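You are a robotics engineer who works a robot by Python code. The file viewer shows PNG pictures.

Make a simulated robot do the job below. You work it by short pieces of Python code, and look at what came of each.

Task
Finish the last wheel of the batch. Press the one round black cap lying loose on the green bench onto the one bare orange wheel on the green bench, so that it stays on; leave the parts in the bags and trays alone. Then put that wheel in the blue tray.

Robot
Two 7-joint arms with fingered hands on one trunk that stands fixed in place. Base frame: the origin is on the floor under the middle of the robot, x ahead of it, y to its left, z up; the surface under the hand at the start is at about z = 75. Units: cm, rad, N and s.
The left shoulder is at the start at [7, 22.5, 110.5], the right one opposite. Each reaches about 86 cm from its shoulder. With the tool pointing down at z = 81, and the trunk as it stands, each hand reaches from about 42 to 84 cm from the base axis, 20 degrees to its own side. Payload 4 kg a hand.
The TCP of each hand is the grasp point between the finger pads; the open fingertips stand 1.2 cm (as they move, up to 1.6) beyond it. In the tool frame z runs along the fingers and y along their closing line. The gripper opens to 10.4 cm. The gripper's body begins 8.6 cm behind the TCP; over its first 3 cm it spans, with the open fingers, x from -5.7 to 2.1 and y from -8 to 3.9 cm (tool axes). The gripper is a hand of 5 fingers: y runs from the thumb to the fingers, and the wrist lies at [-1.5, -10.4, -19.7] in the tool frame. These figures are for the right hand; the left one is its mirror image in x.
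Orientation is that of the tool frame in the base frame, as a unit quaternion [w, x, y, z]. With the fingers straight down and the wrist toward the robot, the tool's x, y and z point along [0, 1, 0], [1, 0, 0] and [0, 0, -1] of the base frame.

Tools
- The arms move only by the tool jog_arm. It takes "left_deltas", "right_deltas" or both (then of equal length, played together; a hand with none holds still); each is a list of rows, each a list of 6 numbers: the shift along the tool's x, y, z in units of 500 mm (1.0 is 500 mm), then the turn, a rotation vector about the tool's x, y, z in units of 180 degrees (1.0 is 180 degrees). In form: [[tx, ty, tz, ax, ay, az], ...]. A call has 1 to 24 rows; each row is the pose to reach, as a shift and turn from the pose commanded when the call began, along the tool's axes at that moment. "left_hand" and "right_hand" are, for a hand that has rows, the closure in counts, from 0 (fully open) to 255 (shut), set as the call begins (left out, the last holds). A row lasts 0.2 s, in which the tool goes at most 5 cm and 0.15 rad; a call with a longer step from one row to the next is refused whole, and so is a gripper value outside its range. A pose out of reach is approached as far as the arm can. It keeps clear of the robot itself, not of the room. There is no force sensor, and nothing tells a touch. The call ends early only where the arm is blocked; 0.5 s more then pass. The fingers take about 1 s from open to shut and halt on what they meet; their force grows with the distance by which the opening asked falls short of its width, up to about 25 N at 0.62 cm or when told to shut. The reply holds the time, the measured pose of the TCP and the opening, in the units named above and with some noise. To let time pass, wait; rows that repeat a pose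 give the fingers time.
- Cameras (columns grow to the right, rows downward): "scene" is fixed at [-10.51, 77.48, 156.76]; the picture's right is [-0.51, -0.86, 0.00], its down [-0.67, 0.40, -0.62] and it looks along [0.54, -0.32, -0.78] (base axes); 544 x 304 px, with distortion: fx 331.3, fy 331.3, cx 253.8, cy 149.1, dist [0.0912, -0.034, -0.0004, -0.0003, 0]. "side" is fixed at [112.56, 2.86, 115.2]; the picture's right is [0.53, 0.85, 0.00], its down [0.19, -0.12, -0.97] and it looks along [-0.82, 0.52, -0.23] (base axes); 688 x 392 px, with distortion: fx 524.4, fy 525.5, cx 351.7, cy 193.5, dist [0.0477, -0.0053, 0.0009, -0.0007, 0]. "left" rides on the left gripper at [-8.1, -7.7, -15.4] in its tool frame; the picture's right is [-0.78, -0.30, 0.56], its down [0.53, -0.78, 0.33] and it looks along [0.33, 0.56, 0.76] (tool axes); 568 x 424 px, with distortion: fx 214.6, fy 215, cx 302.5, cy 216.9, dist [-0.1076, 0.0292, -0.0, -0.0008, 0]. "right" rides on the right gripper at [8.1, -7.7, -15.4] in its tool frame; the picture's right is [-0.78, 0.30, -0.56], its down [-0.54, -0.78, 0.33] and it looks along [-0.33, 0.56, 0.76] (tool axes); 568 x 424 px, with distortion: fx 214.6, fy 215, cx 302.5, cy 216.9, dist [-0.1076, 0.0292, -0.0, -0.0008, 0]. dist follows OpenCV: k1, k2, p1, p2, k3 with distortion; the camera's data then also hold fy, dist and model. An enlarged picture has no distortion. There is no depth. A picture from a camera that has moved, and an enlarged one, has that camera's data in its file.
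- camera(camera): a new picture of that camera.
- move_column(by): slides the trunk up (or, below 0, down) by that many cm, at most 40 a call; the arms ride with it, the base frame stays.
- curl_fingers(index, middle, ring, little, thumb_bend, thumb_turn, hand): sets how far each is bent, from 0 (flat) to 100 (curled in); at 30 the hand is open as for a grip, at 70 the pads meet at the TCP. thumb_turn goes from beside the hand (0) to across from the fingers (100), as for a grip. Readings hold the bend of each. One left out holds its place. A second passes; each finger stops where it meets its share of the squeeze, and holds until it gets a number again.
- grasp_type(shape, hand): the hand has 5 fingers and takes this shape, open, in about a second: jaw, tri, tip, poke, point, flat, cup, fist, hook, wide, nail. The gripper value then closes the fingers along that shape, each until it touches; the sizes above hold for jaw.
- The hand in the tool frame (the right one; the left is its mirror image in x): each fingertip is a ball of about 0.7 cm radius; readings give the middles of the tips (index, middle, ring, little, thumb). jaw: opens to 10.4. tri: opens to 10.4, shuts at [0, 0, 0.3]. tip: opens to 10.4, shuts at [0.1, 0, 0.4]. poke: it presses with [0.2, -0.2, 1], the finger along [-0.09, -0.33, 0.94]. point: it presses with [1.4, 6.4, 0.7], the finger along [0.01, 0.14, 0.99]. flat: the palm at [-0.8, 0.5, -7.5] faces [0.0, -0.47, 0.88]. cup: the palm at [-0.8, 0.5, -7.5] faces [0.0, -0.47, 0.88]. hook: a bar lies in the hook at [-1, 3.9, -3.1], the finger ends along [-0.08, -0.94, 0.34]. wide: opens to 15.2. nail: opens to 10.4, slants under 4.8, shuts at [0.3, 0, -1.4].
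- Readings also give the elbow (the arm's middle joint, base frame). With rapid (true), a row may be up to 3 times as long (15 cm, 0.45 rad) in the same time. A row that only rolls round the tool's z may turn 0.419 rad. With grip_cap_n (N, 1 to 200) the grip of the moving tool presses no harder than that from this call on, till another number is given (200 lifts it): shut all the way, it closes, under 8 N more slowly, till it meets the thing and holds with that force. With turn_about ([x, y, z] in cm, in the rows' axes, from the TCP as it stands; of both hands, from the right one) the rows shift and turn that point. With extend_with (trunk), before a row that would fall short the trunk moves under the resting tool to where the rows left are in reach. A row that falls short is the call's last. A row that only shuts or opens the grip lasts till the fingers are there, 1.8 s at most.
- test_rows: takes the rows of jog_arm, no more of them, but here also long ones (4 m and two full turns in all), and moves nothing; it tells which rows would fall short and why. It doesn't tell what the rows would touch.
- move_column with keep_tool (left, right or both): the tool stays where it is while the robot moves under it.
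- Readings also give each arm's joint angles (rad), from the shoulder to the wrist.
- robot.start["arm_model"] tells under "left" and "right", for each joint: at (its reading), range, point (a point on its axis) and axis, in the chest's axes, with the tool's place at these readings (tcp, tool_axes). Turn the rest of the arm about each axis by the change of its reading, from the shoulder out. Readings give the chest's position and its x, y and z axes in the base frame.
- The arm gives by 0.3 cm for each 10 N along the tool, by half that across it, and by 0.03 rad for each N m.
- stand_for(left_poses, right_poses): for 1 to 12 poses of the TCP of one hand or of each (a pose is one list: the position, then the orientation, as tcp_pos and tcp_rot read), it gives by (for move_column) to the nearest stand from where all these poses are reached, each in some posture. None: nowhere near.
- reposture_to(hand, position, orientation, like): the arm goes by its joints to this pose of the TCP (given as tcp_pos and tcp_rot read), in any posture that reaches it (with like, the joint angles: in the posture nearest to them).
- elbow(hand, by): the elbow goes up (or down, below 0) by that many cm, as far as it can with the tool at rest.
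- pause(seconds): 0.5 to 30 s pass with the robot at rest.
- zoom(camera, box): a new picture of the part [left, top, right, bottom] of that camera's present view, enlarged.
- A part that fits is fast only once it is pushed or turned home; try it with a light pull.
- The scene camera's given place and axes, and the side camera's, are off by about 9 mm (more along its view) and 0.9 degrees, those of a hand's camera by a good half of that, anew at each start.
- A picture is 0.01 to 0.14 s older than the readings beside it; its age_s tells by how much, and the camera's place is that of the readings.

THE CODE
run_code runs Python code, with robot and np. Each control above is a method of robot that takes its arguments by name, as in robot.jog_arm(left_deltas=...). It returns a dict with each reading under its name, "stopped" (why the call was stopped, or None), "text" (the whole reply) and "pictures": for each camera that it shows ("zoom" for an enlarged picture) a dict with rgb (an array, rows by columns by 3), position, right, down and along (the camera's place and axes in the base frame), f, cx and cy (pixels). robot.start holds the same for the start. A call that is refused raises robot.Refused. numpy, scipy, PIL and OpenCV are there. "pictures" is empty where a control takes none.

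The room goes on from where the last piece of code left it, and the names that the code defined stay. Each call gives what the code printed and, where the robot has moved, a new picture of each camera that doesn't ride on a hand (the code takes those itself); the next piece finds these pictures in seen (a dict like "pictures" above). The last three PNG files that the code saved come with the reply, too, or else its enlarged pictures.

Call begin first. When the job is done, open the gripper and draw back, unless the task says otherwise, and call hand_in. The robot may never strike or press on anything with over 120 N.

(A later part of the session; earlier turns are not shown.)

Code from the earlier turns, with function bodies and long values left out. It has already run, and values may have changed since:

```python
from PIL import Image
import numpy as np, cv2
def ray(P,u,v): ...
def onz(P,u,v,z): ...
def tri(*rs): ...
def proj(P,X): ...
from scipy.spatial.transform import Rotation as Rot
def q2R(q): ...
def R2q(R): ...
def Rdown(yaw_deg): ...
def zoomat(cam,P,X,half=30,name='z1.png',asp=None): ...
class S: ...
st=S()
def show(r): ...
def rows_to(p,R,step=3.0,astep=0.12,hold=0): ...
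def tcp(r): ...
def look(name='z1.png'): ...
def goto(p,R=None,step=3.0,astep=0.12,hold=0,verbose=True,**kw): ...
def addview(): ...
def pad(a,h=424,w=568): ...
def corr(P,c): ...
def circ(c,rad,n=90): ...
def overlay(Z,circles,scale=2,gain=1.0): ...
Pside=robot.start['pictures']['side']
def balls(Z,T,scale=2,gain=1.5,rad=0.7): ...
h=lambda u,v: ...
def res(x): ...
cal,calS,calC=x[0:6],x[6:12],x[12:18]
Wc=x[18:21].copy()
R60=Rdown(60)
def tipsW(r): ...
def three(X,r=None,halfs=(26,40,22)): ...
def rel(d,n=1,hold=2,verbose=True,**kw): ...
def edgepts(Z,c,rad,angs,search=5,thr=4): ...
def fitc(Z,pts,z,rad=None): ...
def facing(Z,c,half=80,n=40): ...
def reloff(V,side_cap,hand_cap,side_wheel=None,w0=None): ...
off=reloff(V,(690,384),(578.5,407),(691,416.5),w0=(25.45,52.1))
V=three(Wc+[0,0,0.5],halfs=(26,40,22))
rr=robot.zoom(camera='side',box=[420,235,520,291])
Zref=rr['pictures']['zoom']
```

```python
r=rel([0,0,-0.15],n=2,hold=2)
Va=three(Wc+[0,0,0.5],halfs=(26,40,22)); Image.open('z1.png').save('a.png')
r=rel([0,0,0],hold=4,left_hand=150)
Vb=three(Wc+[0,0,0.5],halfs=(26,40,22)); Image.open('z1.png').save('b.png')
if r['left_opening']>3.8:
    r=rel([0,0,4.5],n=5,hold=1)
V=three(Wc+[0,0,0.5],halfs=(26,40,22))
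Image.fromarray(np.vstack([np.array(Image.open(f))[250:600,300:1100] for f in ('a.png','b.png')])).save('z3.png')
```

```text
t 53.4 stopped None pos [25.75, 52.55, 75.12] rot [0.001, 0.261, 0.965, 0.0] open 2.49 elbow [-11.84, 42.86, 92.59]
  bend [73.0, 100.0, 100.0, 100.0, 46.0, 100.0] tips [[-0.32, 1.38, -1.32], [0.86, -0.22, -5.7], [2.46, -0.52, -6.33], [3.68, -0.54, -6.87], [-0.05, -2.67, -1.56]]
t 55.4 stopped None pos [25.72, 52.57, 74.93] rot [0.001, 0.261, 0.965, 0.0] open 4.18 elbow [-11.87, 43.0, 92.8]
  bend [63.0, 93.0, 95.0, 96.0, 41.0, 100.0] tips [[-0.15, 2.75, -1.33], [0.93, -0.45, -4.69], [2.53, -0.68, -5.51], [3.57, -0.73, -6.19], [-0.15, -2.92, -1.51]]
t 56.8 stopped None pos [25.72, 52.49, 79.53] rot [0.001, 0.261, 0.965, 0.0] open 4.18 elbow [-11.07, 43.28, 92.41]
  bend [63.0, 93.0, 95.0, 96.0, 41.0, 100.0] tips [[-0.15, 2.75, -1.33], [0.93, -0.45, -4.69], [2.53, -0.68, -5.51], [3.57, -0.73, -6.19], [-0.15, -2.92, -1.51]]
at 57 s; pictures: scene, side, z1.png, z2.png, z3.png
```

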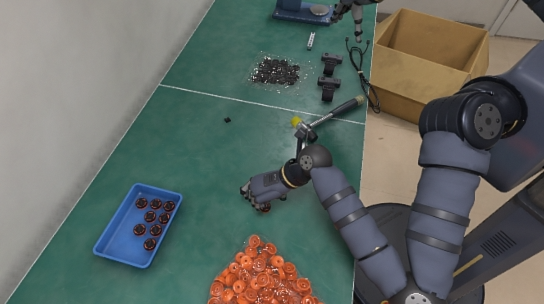

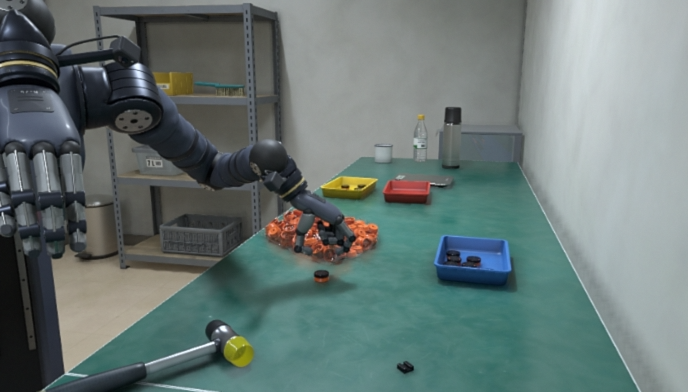

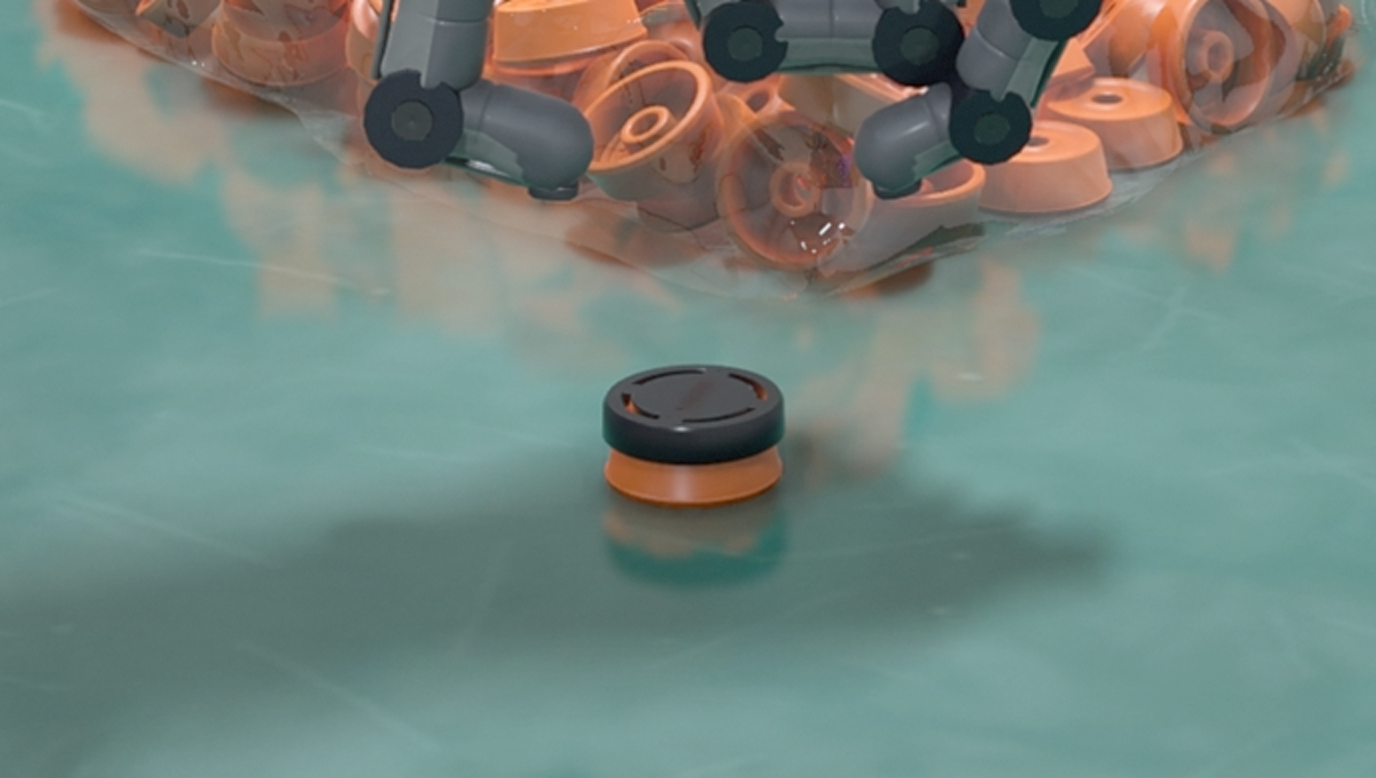

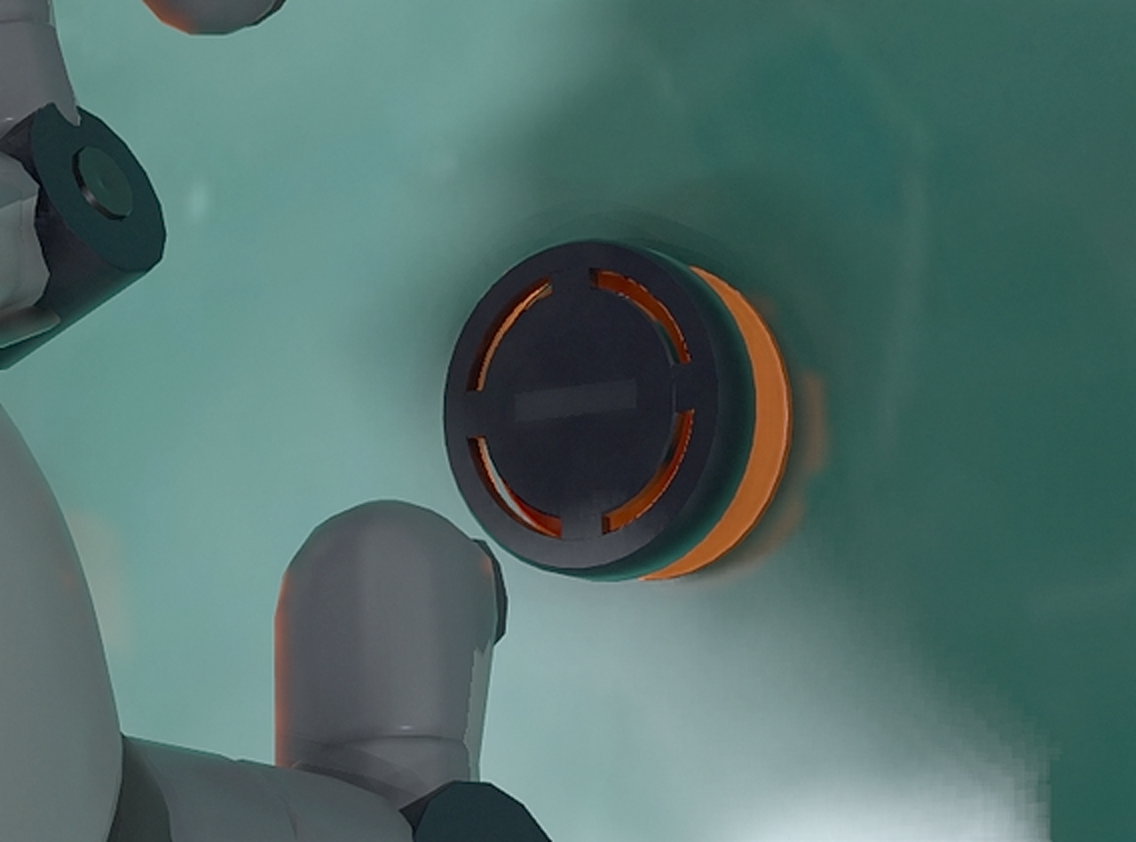

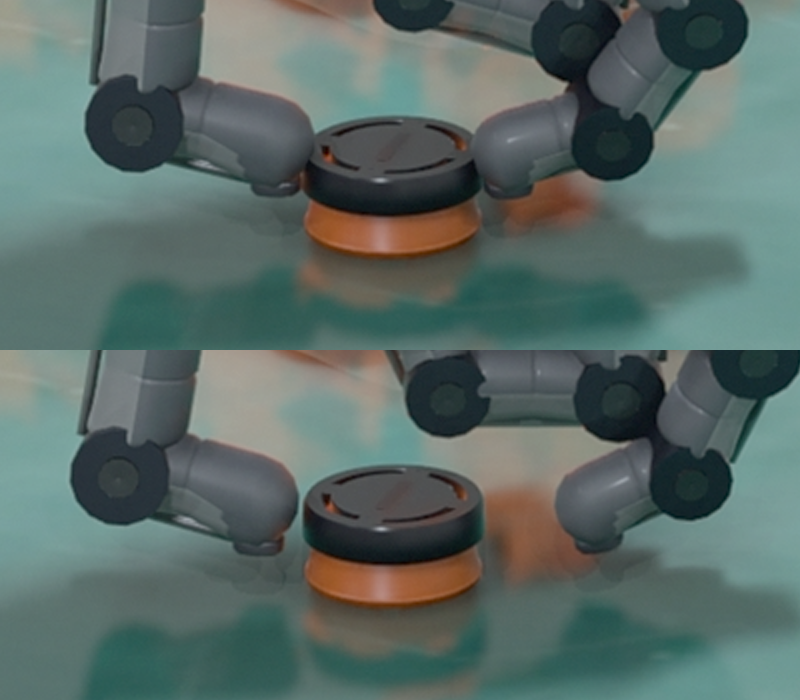

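```python
Ct,e=tri(ray(V[0],*h(694,395)),ray(V[1],*h(576,401))); print(Ct,e)
r=rel([0,0,2.5],n=2,hold=0,grip_cap_n=200)
r=robot.grasp_type(shape='poke',hand='left'); show(r)
r=robot.pause(seconds=0.5); show(r); st.p=np.array(r['left_tcp_pos'])
tp=np.array(r['left_fingertips'][0])
Ct=np.array([25.42,52.10,76.32])
tgt=Ct+[0,0,0.9+1.2]-R60@tp; print(tgt)
r=goto(tgt,R60,step=1.0,hold=3)
V=three(Wc+[0,0,1.5],halfs=(26,40,22))
```

```text
[25.499 52.059 76.391] [np.float64(0.008344812665106064), np.float64(0.008344812665113806)]
t 57.6 stopped None pos [25.69, 52.6, 82.11] rot [0.001, 0.261, 0.965, 0.0] open 4.18 elbow [-10.72, 44.12, 92.53]
  bend [63.0, 93.0, 95.0, 96.0, 41.0, 100.0] tips [[-0.15, 2.75, -1.33], [0.93, -0.45, -4.69], [2.53, -0.68, -5.51], [3.57, -0.73, -6.19], [-0.15, -2.92, -1.51]]
t 59.2 stopped None pos [25.69, 52.6, 82.11] rot [0.001, 0.261, 0.965, 0.0] open 0.0 elbow [-10.73, 43.99, 92.55]
  bend [69.0, 91.0, 91.0, 93.0, 100.0, 91.0] tips [[-0.23, 0.4, 0.4], [0.87, -0.31, -4.38], [2.53, -0.7, -4.79], [3.89, -0.8, -5.61], [-1.3, 0.03, -3.69]]
t 59.7 stopped None pos [25.69, 52.61, 82.1] rot [0.001, 0.261, 0.965, 0.0] open 0.0 elbow [-10.73, 43.99, 92.55]
  bend [71.0, 93.0, 95.0, 96.0, 100.0, 100.0] tips [[-0.2, 0.12, 0.3], [0.81, -0.28, -4.71], [2.53, -0.71, -5.53], [3.79, -0.86, -6.25], [-0.6, -0.36, -4.06]]
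[25.187 52.096 78.72 ]
t 61.3 stopped None pos [25.08, 52.17, 78.68] rot [0.001, 0.261, 0.965, 0.0] open 0.0 elbow [-11.87, 42.41, 91.67]
  bend [71.0, 93.0, 95.0, 96.0, 100.0, 100.0] tips [[-0.2, 0.12, 0.3], [0.81, -0.28, -4.71], [2.53, -0.71, -5.53], [3.79, -0.86, -6.25], [-0.6, -0.36, -4.06]]
at 61 s; pictures: scene, side, z1.png, z2.png, z3.png
```

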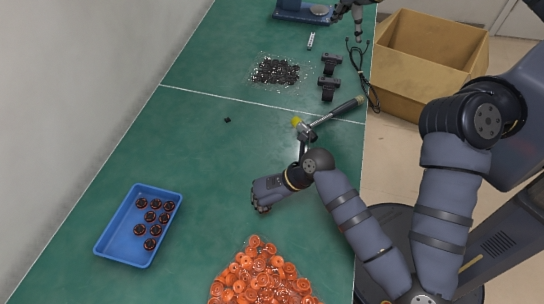

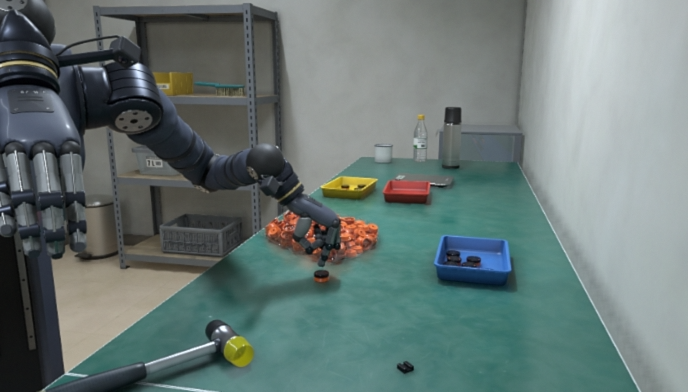

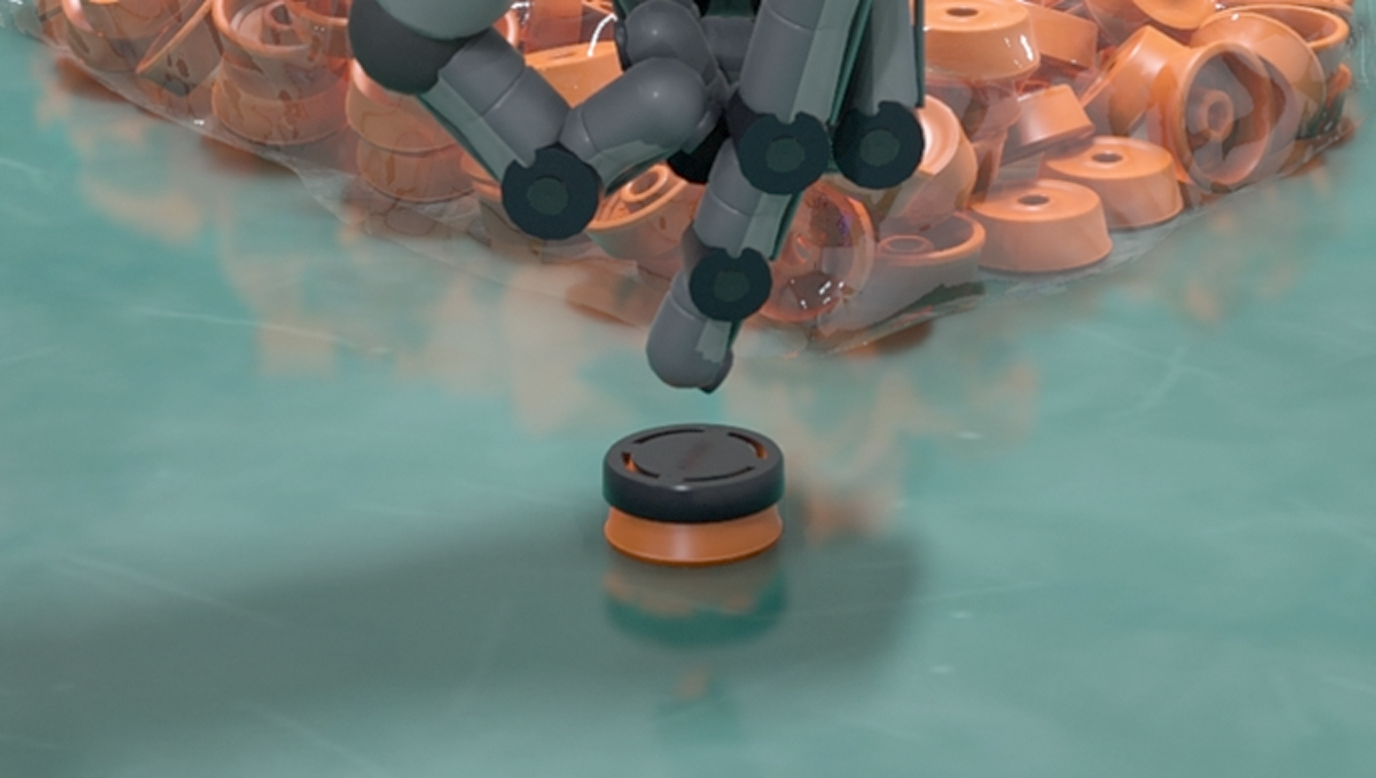

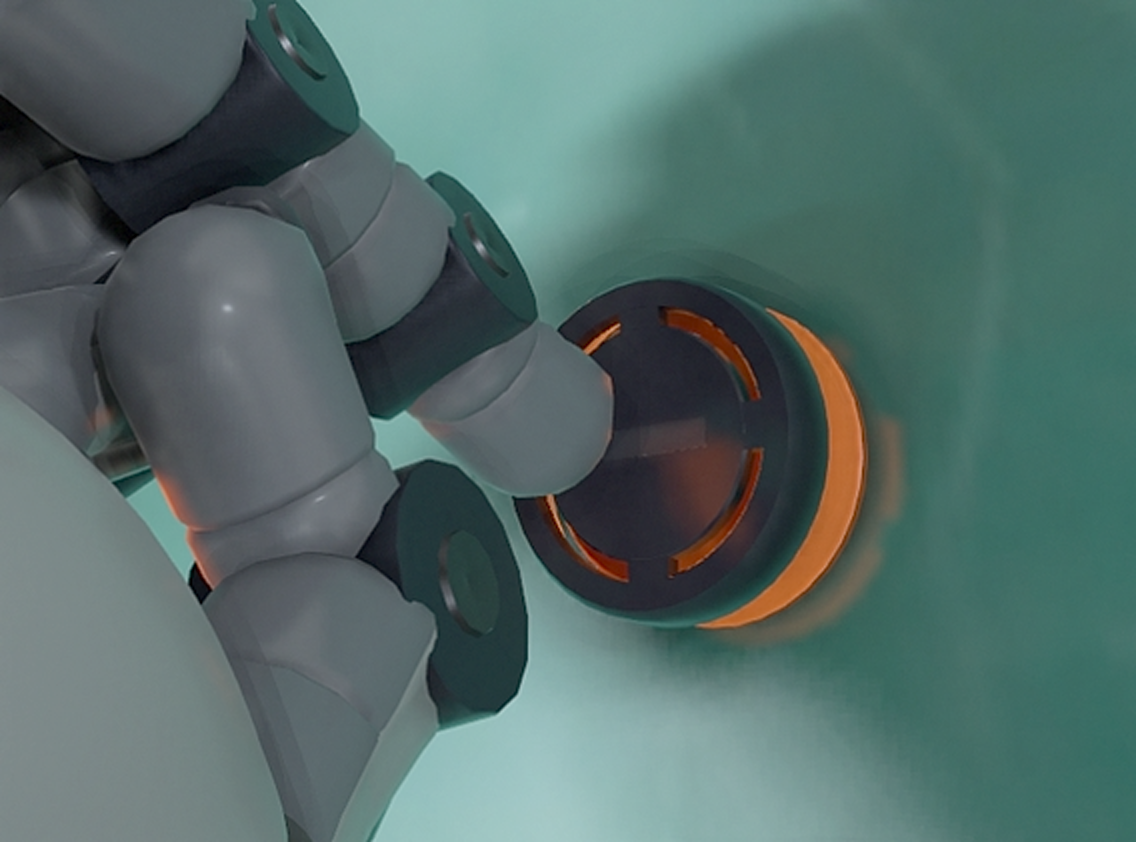

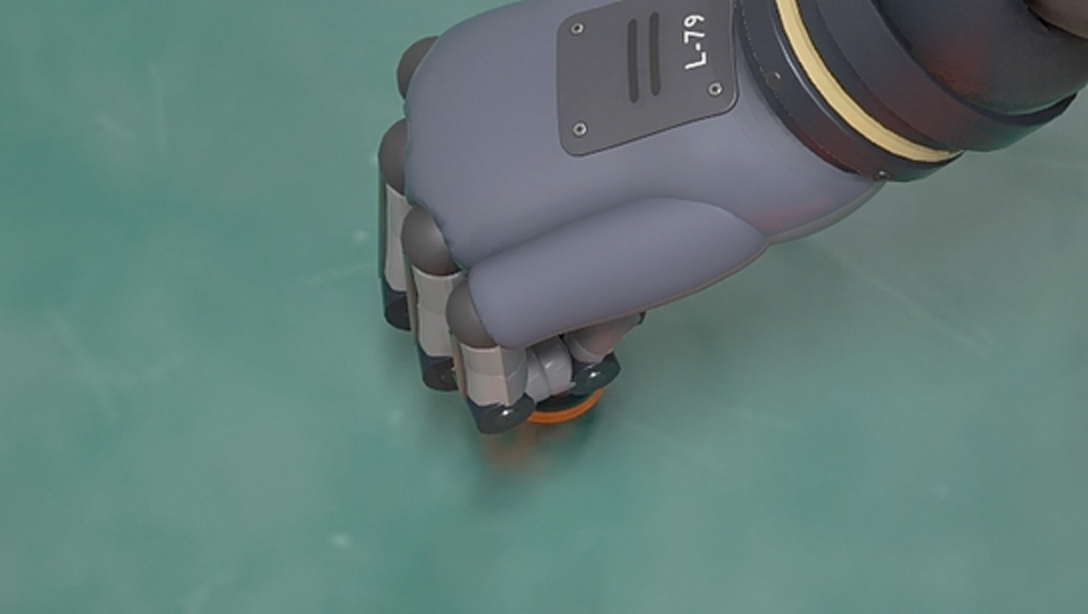

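```python
o1,d1=ray(V[0],*h(688,346)); o2,d2=ray(V[1],*h(533,417))
cs,_=tri(ray(V[0],*h(694,454)),ray(V[1],*h(646,440)))
b,e=tri((o1,d1),(o2,d2)); off=b-cs; print(b,cs,e,off,R60.T@off)
ot=R60.T@off
corr_xy=R60@np.array([-ot[0],-ot[1]-0.2,0])
r=rel([corr_xy[0],corr_xy[1],-(off[2]-0.85-0.15)],n=3,hold=2)
def sidecrop():
    a=zoomat('side',corr(Pside,calS),Wc+[0,0,1.5],half=33,name=None)
    g=np.clip(255*(a['rgb']/255.)**0.7,0,255).astype(np.uint8)
    return cv2.resize(g,None,fx=2,fy=2,interpolation=cv2.INTER_CUBIC)[150:620,520:900]
ims=[sidecrop()]
for k in range(2):
    r=rel([0,0,-0.35],n=2,hold=2); ims.append(sidecrop())
V=three(Wc+[0,0,1.5],halfs=(26,40,22))
Image.fromarray(np.hstack(ims)).save('z3.png')
```

```text
[25.4   51.944 78.268] [25.459 52.04  76.356] [np.float64(0.06635851190891567), np.float64(0.06635851190891863)] [-0.058 -0.096  1.913] [ 0.003 -0.113 -1.913]
t 62.4 stopped None pos [25.14, 52.12, 77.62] rot [0.001, 0.261, 0.965, 0.0] open 0.0 elbow [-12.17, 41.95, 91.78]
  bend [71.0, 93.0, 95.0, 96.0, 100.0, 100.0] tips [[-0.2, 0.12, 0.3], [0.81, -0.28, -4.71], [2.53, -0.71, -5.53], [3.79, -0.86, -6.25], [-0.6, -0.36, -4.06]]
t 63.7 stopped None pos [25.25, 52.05, 77.37] rot [0.003, 0.26, 0.965, 0.003] open 0.0 elbow [-11.89, 42.15, 91.93]
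  bend [71.0, 93.0, 95.0, 96.0, 100.0, 100.0] tips [[-0.19, -0.18, 0.22], [0.81, -0.28, -4.71], [2.53, -0.71, -5.53], [3.79, -0.86, -6.25], [-0.58, -0.39, -4.1]]
t 65.0 stopped None pos [25.28, 52.0, 77.41] rot [0.004, 0.261, 0.965, 0.004] open 0.0 elbow [-11.89, 41.87, 91.44]
  bend [71.0, 93.0, 95.0, 96.0, 100.0, 100.0] tips [[-0.3, -0.15, 0.3], [0.81, -0.28, -4.71], [2.53, -0.71, -5.53], [3.79, -0.86, -6.25], [-0.61, -0.27, -4.09]]
at 65 s; pictures: scene, side, z1.png, z2.png, z3.png
```

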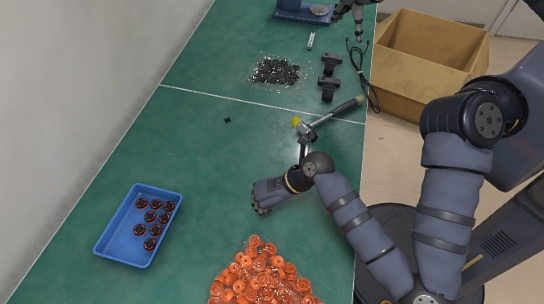

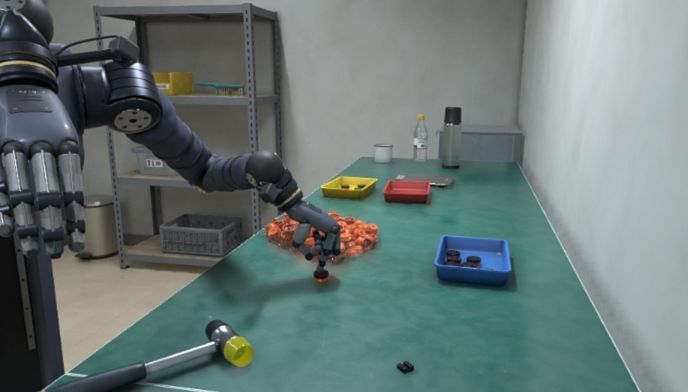

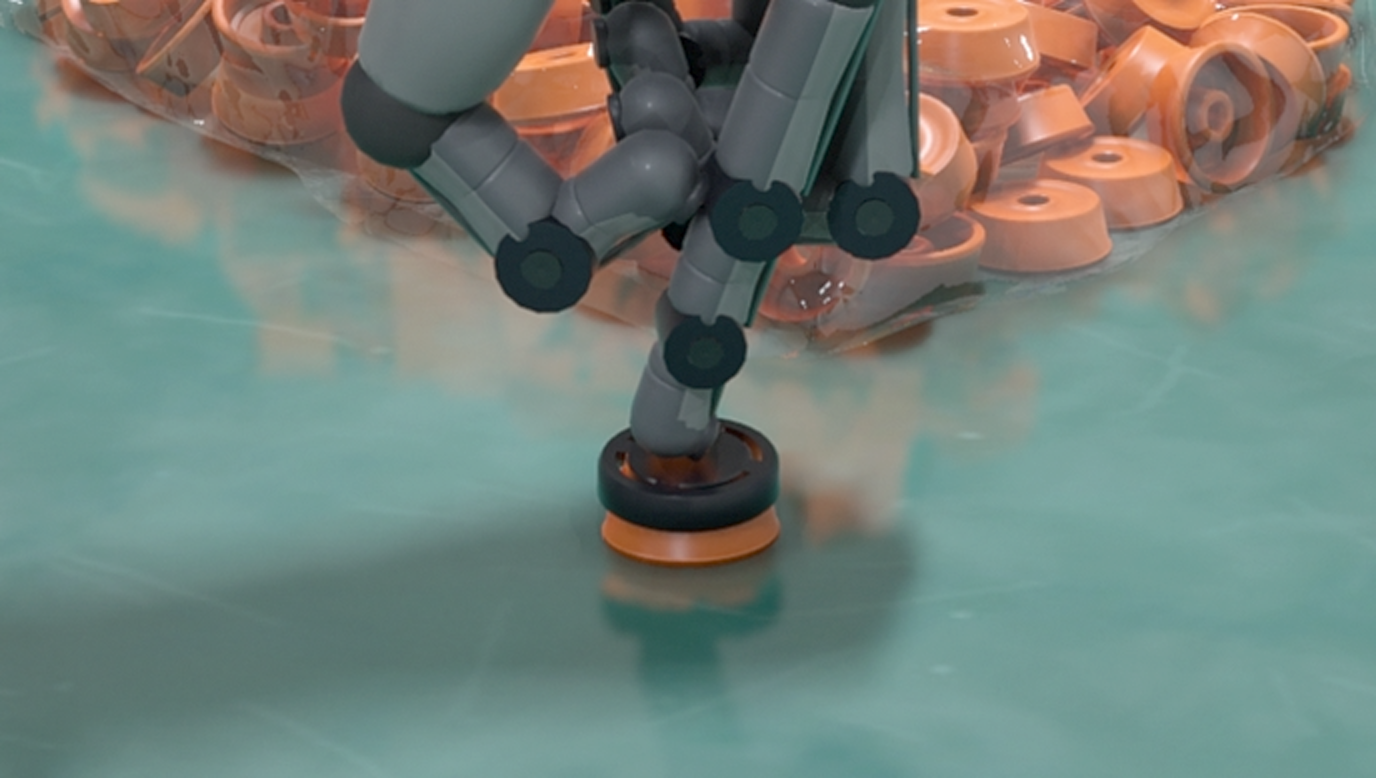

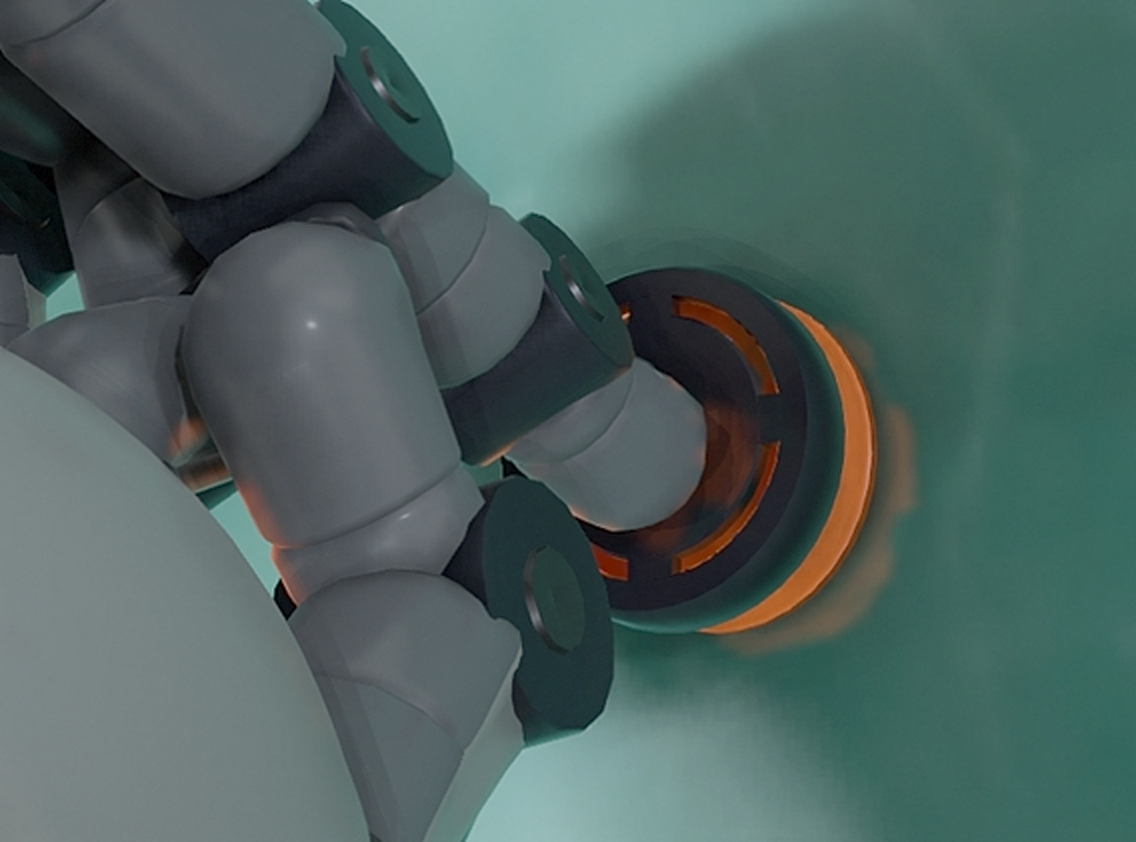

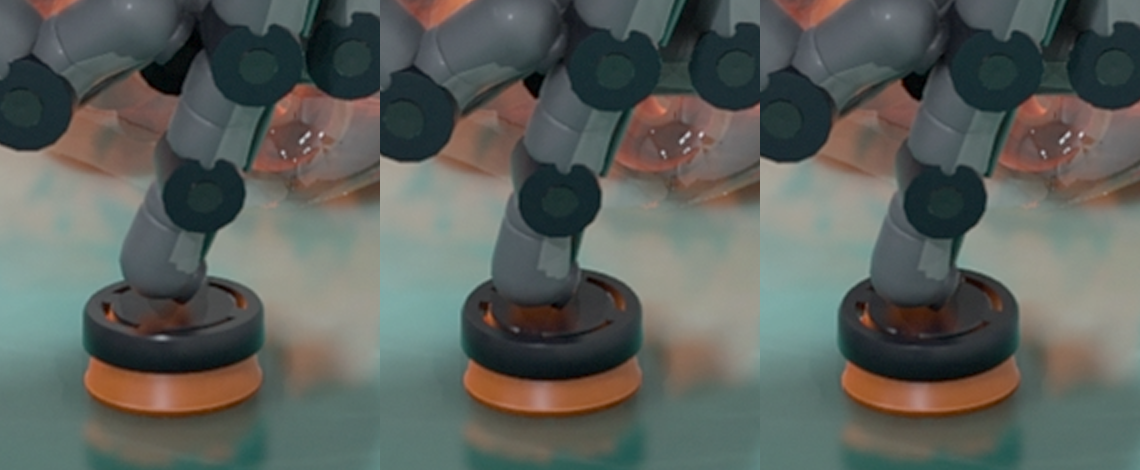

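```python
cs,e1=tri(ray(V[0],*h(689,455)),ray(V[1],*h(651,433)))
b,e=tri(ray(V[0],*h(672,416)),ray(V[1],*h(624,448))); print(cs,b,e1,e,R60.T@(b-cs))
r=rel([0,0,1.0],n=3,hold=2)
V=three(Wc+[0,0,1.5],halfs=(26,40,22))
```

```text
[25.501 51.991 76.404] [25.423 51.689 77.124] [np.float64(0.040159899778015), np.float64(0.040159899778027267)] [np.float64(0.014631516906219786), np.float64(0.014631516906225174)] [-0.083 -0.301 -0.721]
t 66.2 stopped None pos [24.96, 51.99, 77.97] rot [0.0, 0.261, 0.965, 0.001] open 0.0 elbow [-12.07, 42.15, 92.1]
  bend [71.0, 93.0, 95.0, 96.0, 100.0, 100.0] tips [[-0.17, 0.1, 0.28], [0.81, -0.28, -4.71], [2.53, -0.71, -5.53], [3.79, -0.86, -6.25], [-0.61, -0.27, -4.09]]
at 66 s; pictures: scene, side, z1.png, z2.png, z3.png
```

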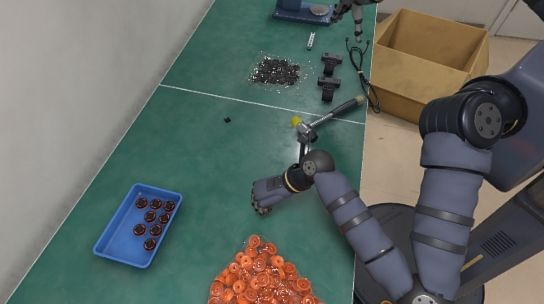

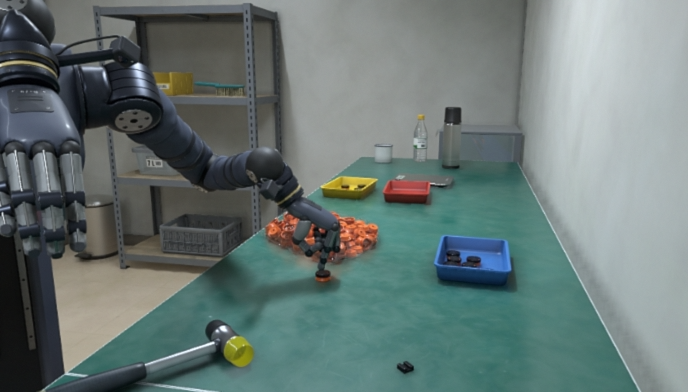

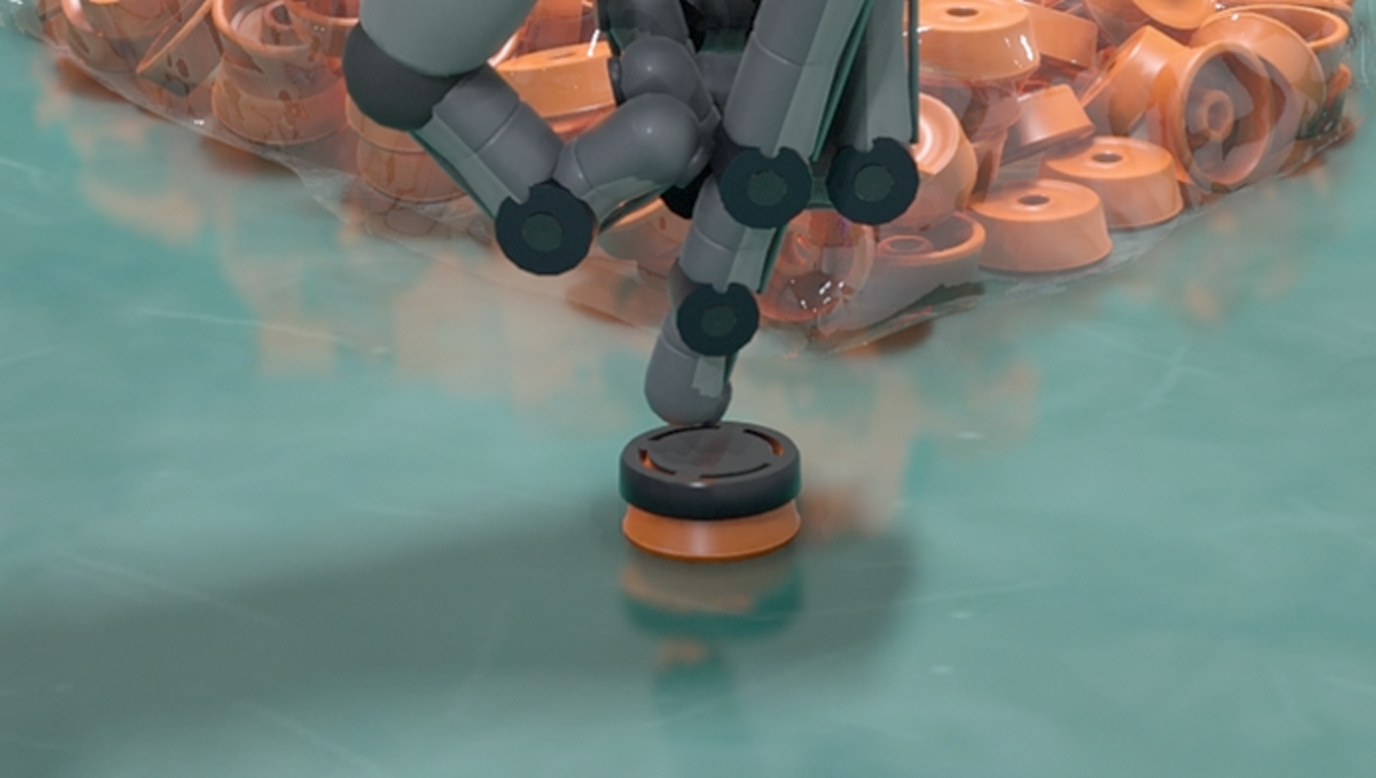

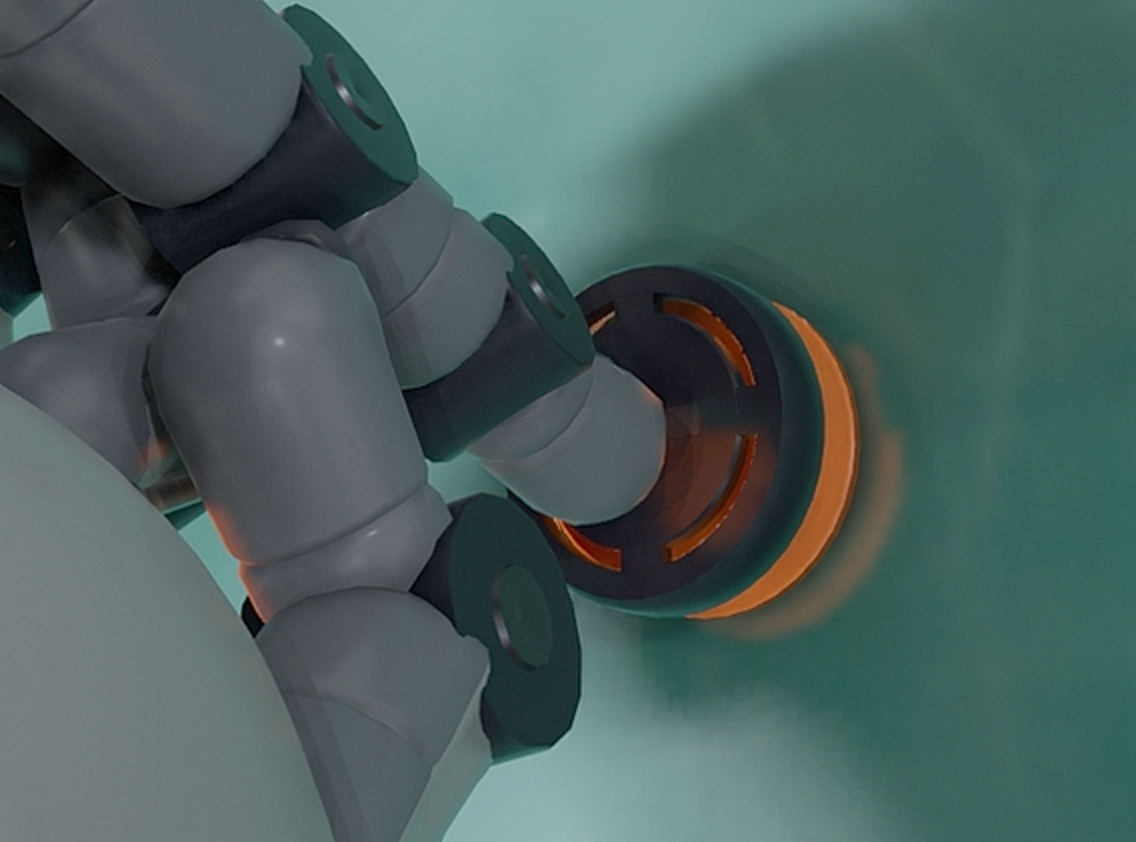

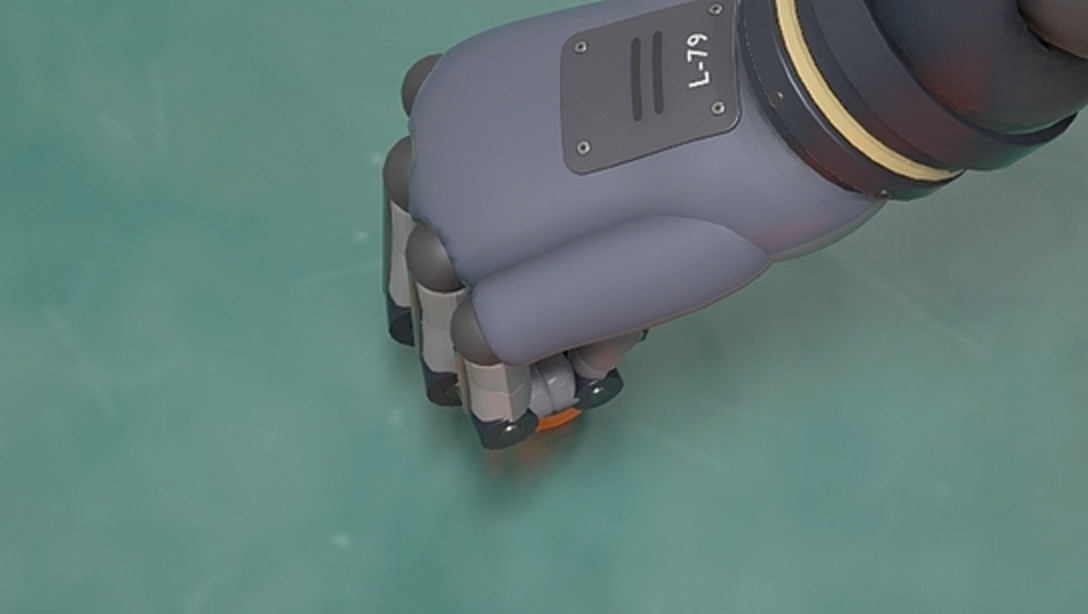

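```python
cs,e1=tri(ray(V[0],*h(710,451)),ray(V[1],*h(635,428))); print(cs,e1)
dfing=np.array([0.09,-0.36,0.93]); dfing/=np.linalg.norm(dfing)
ax=np.cross(dfing,[0,0,1]); Rf=Rot.from_rotvec(ax/np.linalg.norm(ax)*np.arcsin(np.linalg.norm(ax))).as_matrix()
Rp=R60@Rf; print(Rp@dfing)
tp=np.array([-0.2,0.1,0.3])
tgt=cs+[0,0,2.2]-Rp@tp
r=rel([0,0,1.5],n=1,hold=0)
print(robot.test_rows(left_deltas=rows_to(tgt,Rp))['text'])
t=robot.test_rows(left_deltas=rows_to(tgt-[0,0,3],Rp))['text']; print(t)
if 'every row' in t:
    r=goto(tgt,Rp,step=1,astep=0.06,hold=3); print(r['left_joint angles'])
    V=three(Wc+[0,0,1.5],halfs=(26,40,22))
```

```text
[25.471 52.318 76.338] [np.float64(0.060881945772183206), np.float64(0.06088194577218793)]
[-0. -0. -1.]
t 66.8 stopped None pos [25.04, 51.95, 79.48] rot [0.0, 0.261, 0.965, 0.001] open 0.0 elbow [-11.67, 42.53, 91.99]
  bend [71.0, 93.0, 95.0, 96.0, 100.0, 100.0] tips [[-0.15, -0.01, 0.34], [0.81, -0.28, -4.71], [2.53, -0.71, -5.53], [3.79, -0.86, -6.25], [-0.61, -0.27, -4.09]]
every row is in reach
left fingertips at the last pose, as now bent (base frame): [[25.5, 52.3, 78.5], [23.2, 51.2, 82.9], [21.4, 51.6, 83.4], [20.1, 51.8, 83.9], [24.6, 50.7, 82.5]]
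every row is in reach
left fingertips at the last pose, as now bent (base frame): [[25.5, 52.3, 75.5], [23.2, 51.2, 79.9], [21.4, 51.6, 80.4], [20.1, 51.8, 80.9], [24.6, 50.7, 79.5]]
t 68.9 stopped None pos [25.3, 52.43, 78.79] rot [0.091, 0.256, 0.948, 0.164] open 0.0 elbow [-16.16, 33.62, 89.57]
  bend [71.0, 93.0, 95.0, 96.0, 100.0, 100.0] tips [[-0.15, -0.01, 0.34], [0.81, -0.28, -4.71], [2.53, -0.71, -5.53], [3.79, -0.86, -6.25], [-0.61, -0.27, -4.09]]
[-0.892, 0.311, 0.686, 2.463, -0.086, -1.072, 1.082]
at 69 s; pictures: scene, side, z1.png, z2.png, z3.png
```

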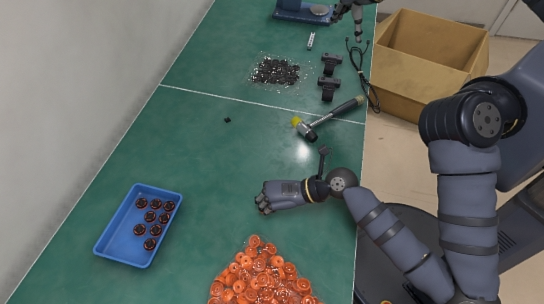

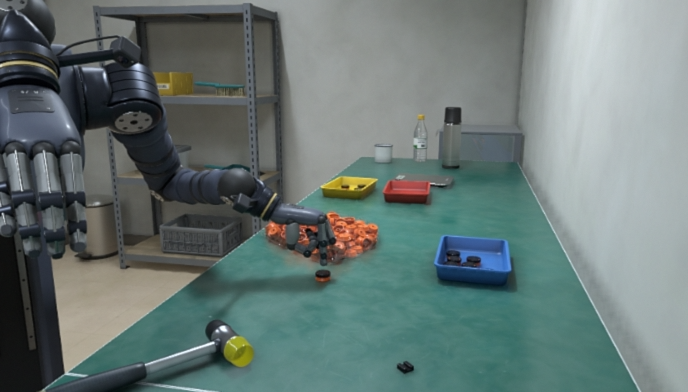

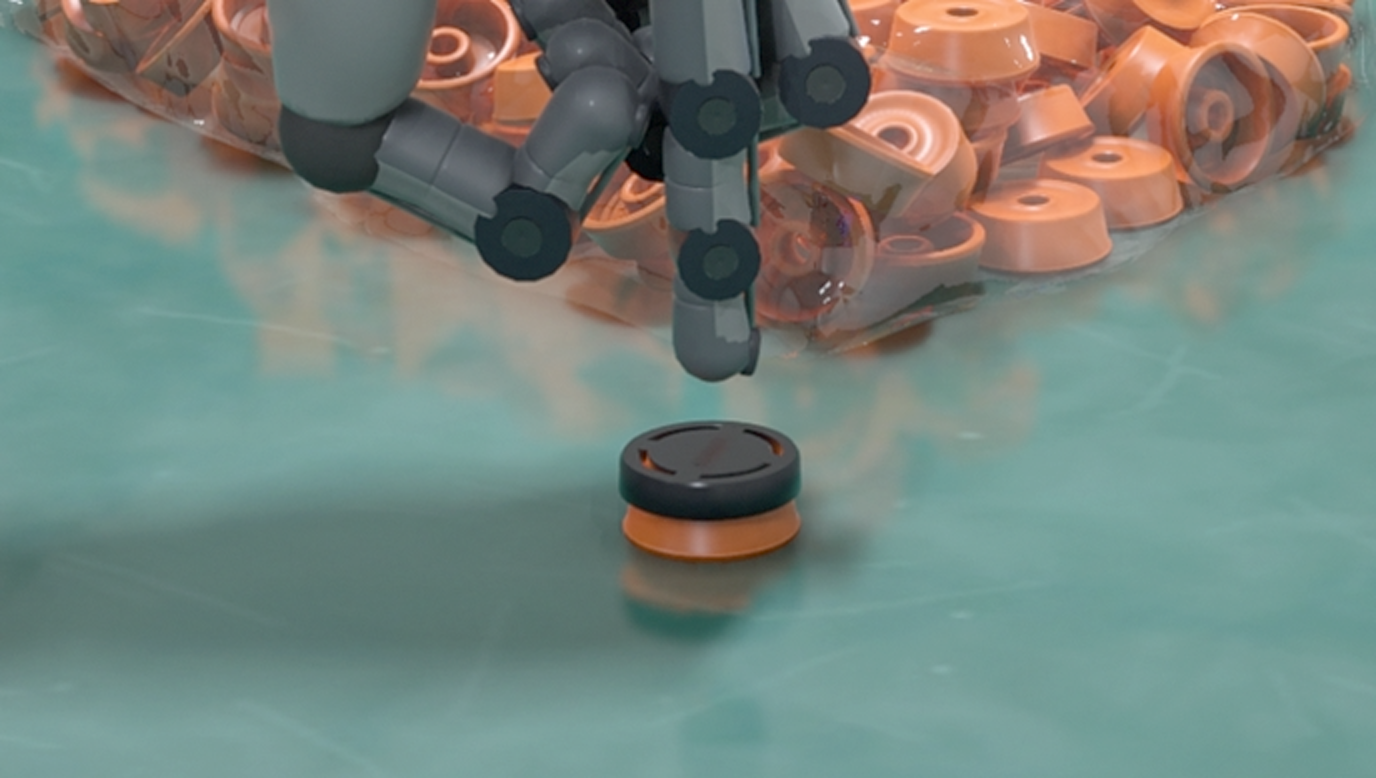

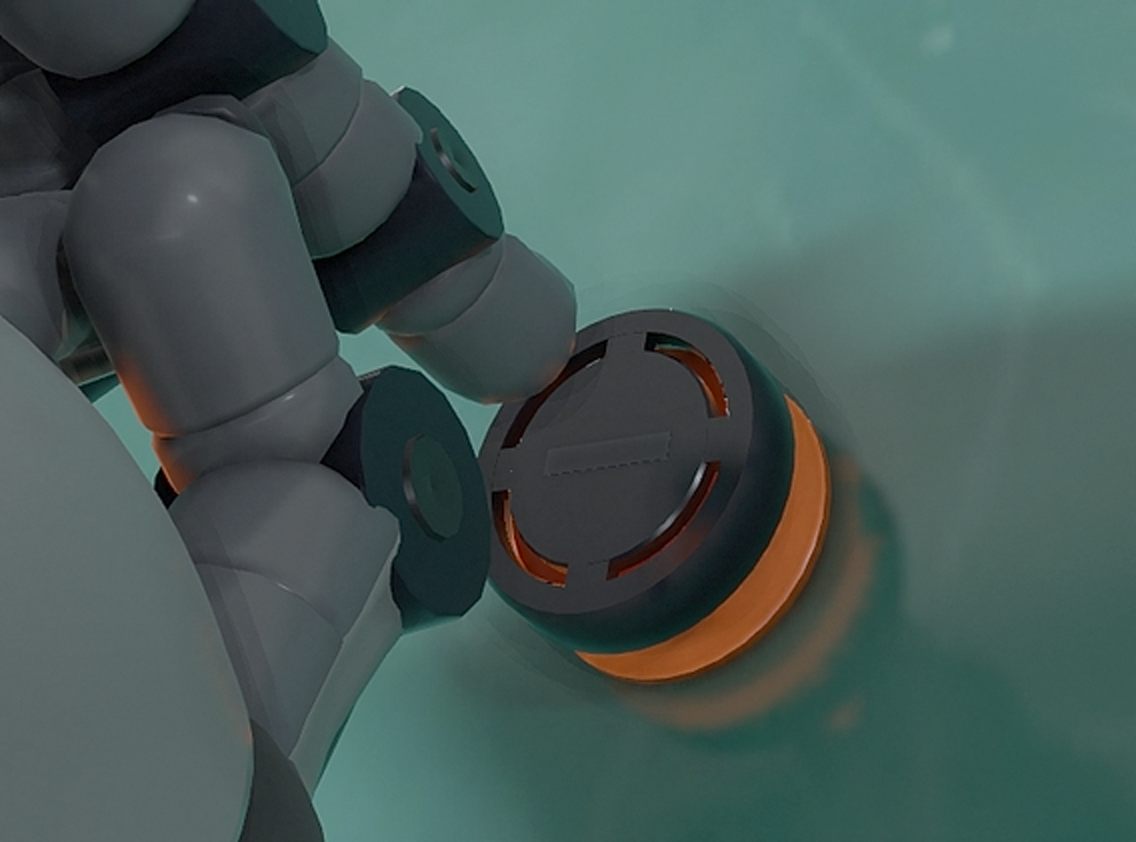

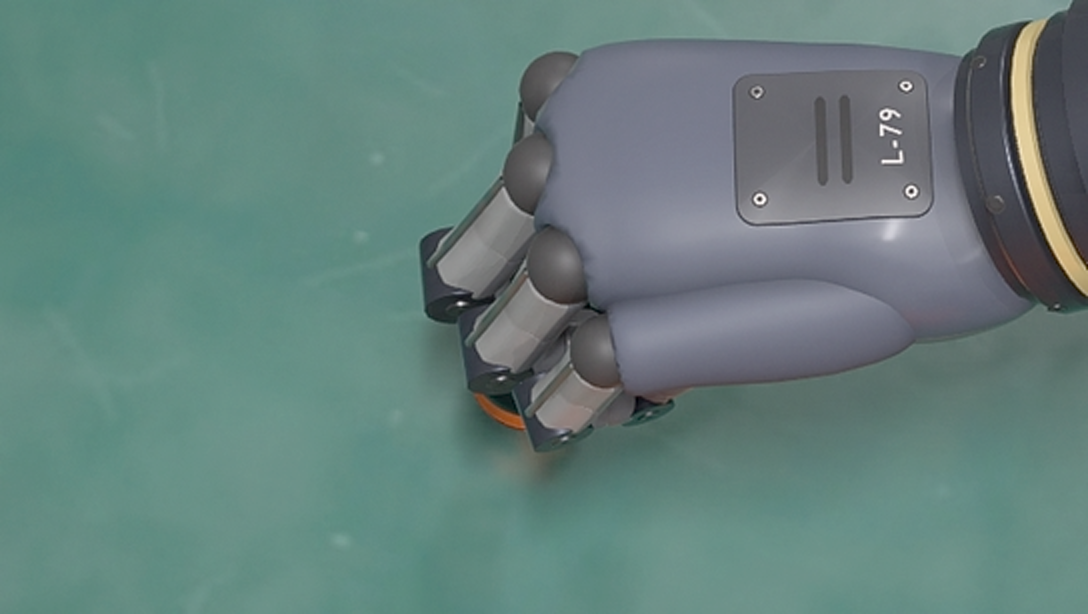

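```python
cs,e1=tri(ray(V[0],*h(710,451)),ray(V[1],*h(608,453)))
b,e=tri(ray(V[0],*h(713,341)),ray(V[1],*h(499,325))); off=b-cs; print(cs,b,e1,e,off,R60.T@off)
if np.linalg.norm(off[:2])<0.4:
    r=rel([-off[0],-off[1],-(off[2]-0.7-0.2)],n=3,hold=2)
    ims=[sidecrop()]
    for k in range(2):
        r=rel([0,0,-0.35],n=2,hold=2); ims.append(sidecrop())
    V=three(Wc+[0,0,1.5],halfs=(26,40,22))
    Image.fromarray(np.hstack(ims)).save('z3.png')
```

```text
[25.388 52.457 76.352] [25.545 52.424 78.364] [np.float64(0.042627466688439225), np.float64(0.04262746668841709)] [np.float64(0.019260044609255976), np.float64(0.019260044609230104)] [ 0.157 -0.033  2.012] [-0.153  0.05  -2.012]
t 70.0 stopped None pos [24.99, 52.45, 77.62] rot [0.091, 0.256, 0.948, 0.164] open 0.0 elbow [-16.07, 33.07, 89.84]
  bend [71.0, 93.0, 95.0, 96.0, 100.0, 100.0] tips [[-0.15, -0.01, 0.34], [0.81, -0.28, -4.71], [2.53, -0.71, -5.53], [3.79, -0.86, -6.25], [-0.61, -0.27, -4.09]]
t 70.9 stopped None pos [25.14, 52.33, 77.26] rot [0.091, 0.256, 0.948, 0.164] open 0.0 elbow [-16.17, 33.0, 89.58]
  bend [71.0, 93.0, 95.0, 96.0, 100.0, 100.0] tips [[-0.15, -0.01, 0.34], [0.81, -0.28, -4.71], [2.53, -0.71, -5.53], [3.79, -0.86, -6.25], [-0.61, -0.27, -4.09]]
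t 71.8 stopped None pos [25.09, 52.45, 77.23] rot [0.092, 0.255, 0.948, 0.165] open 0.0 elbow [-16.21, 32.72, 89.26]
  bend [71.0, 93.0, 95.0, 96.0, 100.0, 100.0] tips [[-0.17, 0.02, 0.29], [0.81, -0.28, -4.71], [2.53, -0.71, -5.53], [3.79, -0.86, -6.25], [-0.61, -0.27, -4.09]]
at 72 s; pictures: scene, side, z1.png, z2.png, z3.png
```

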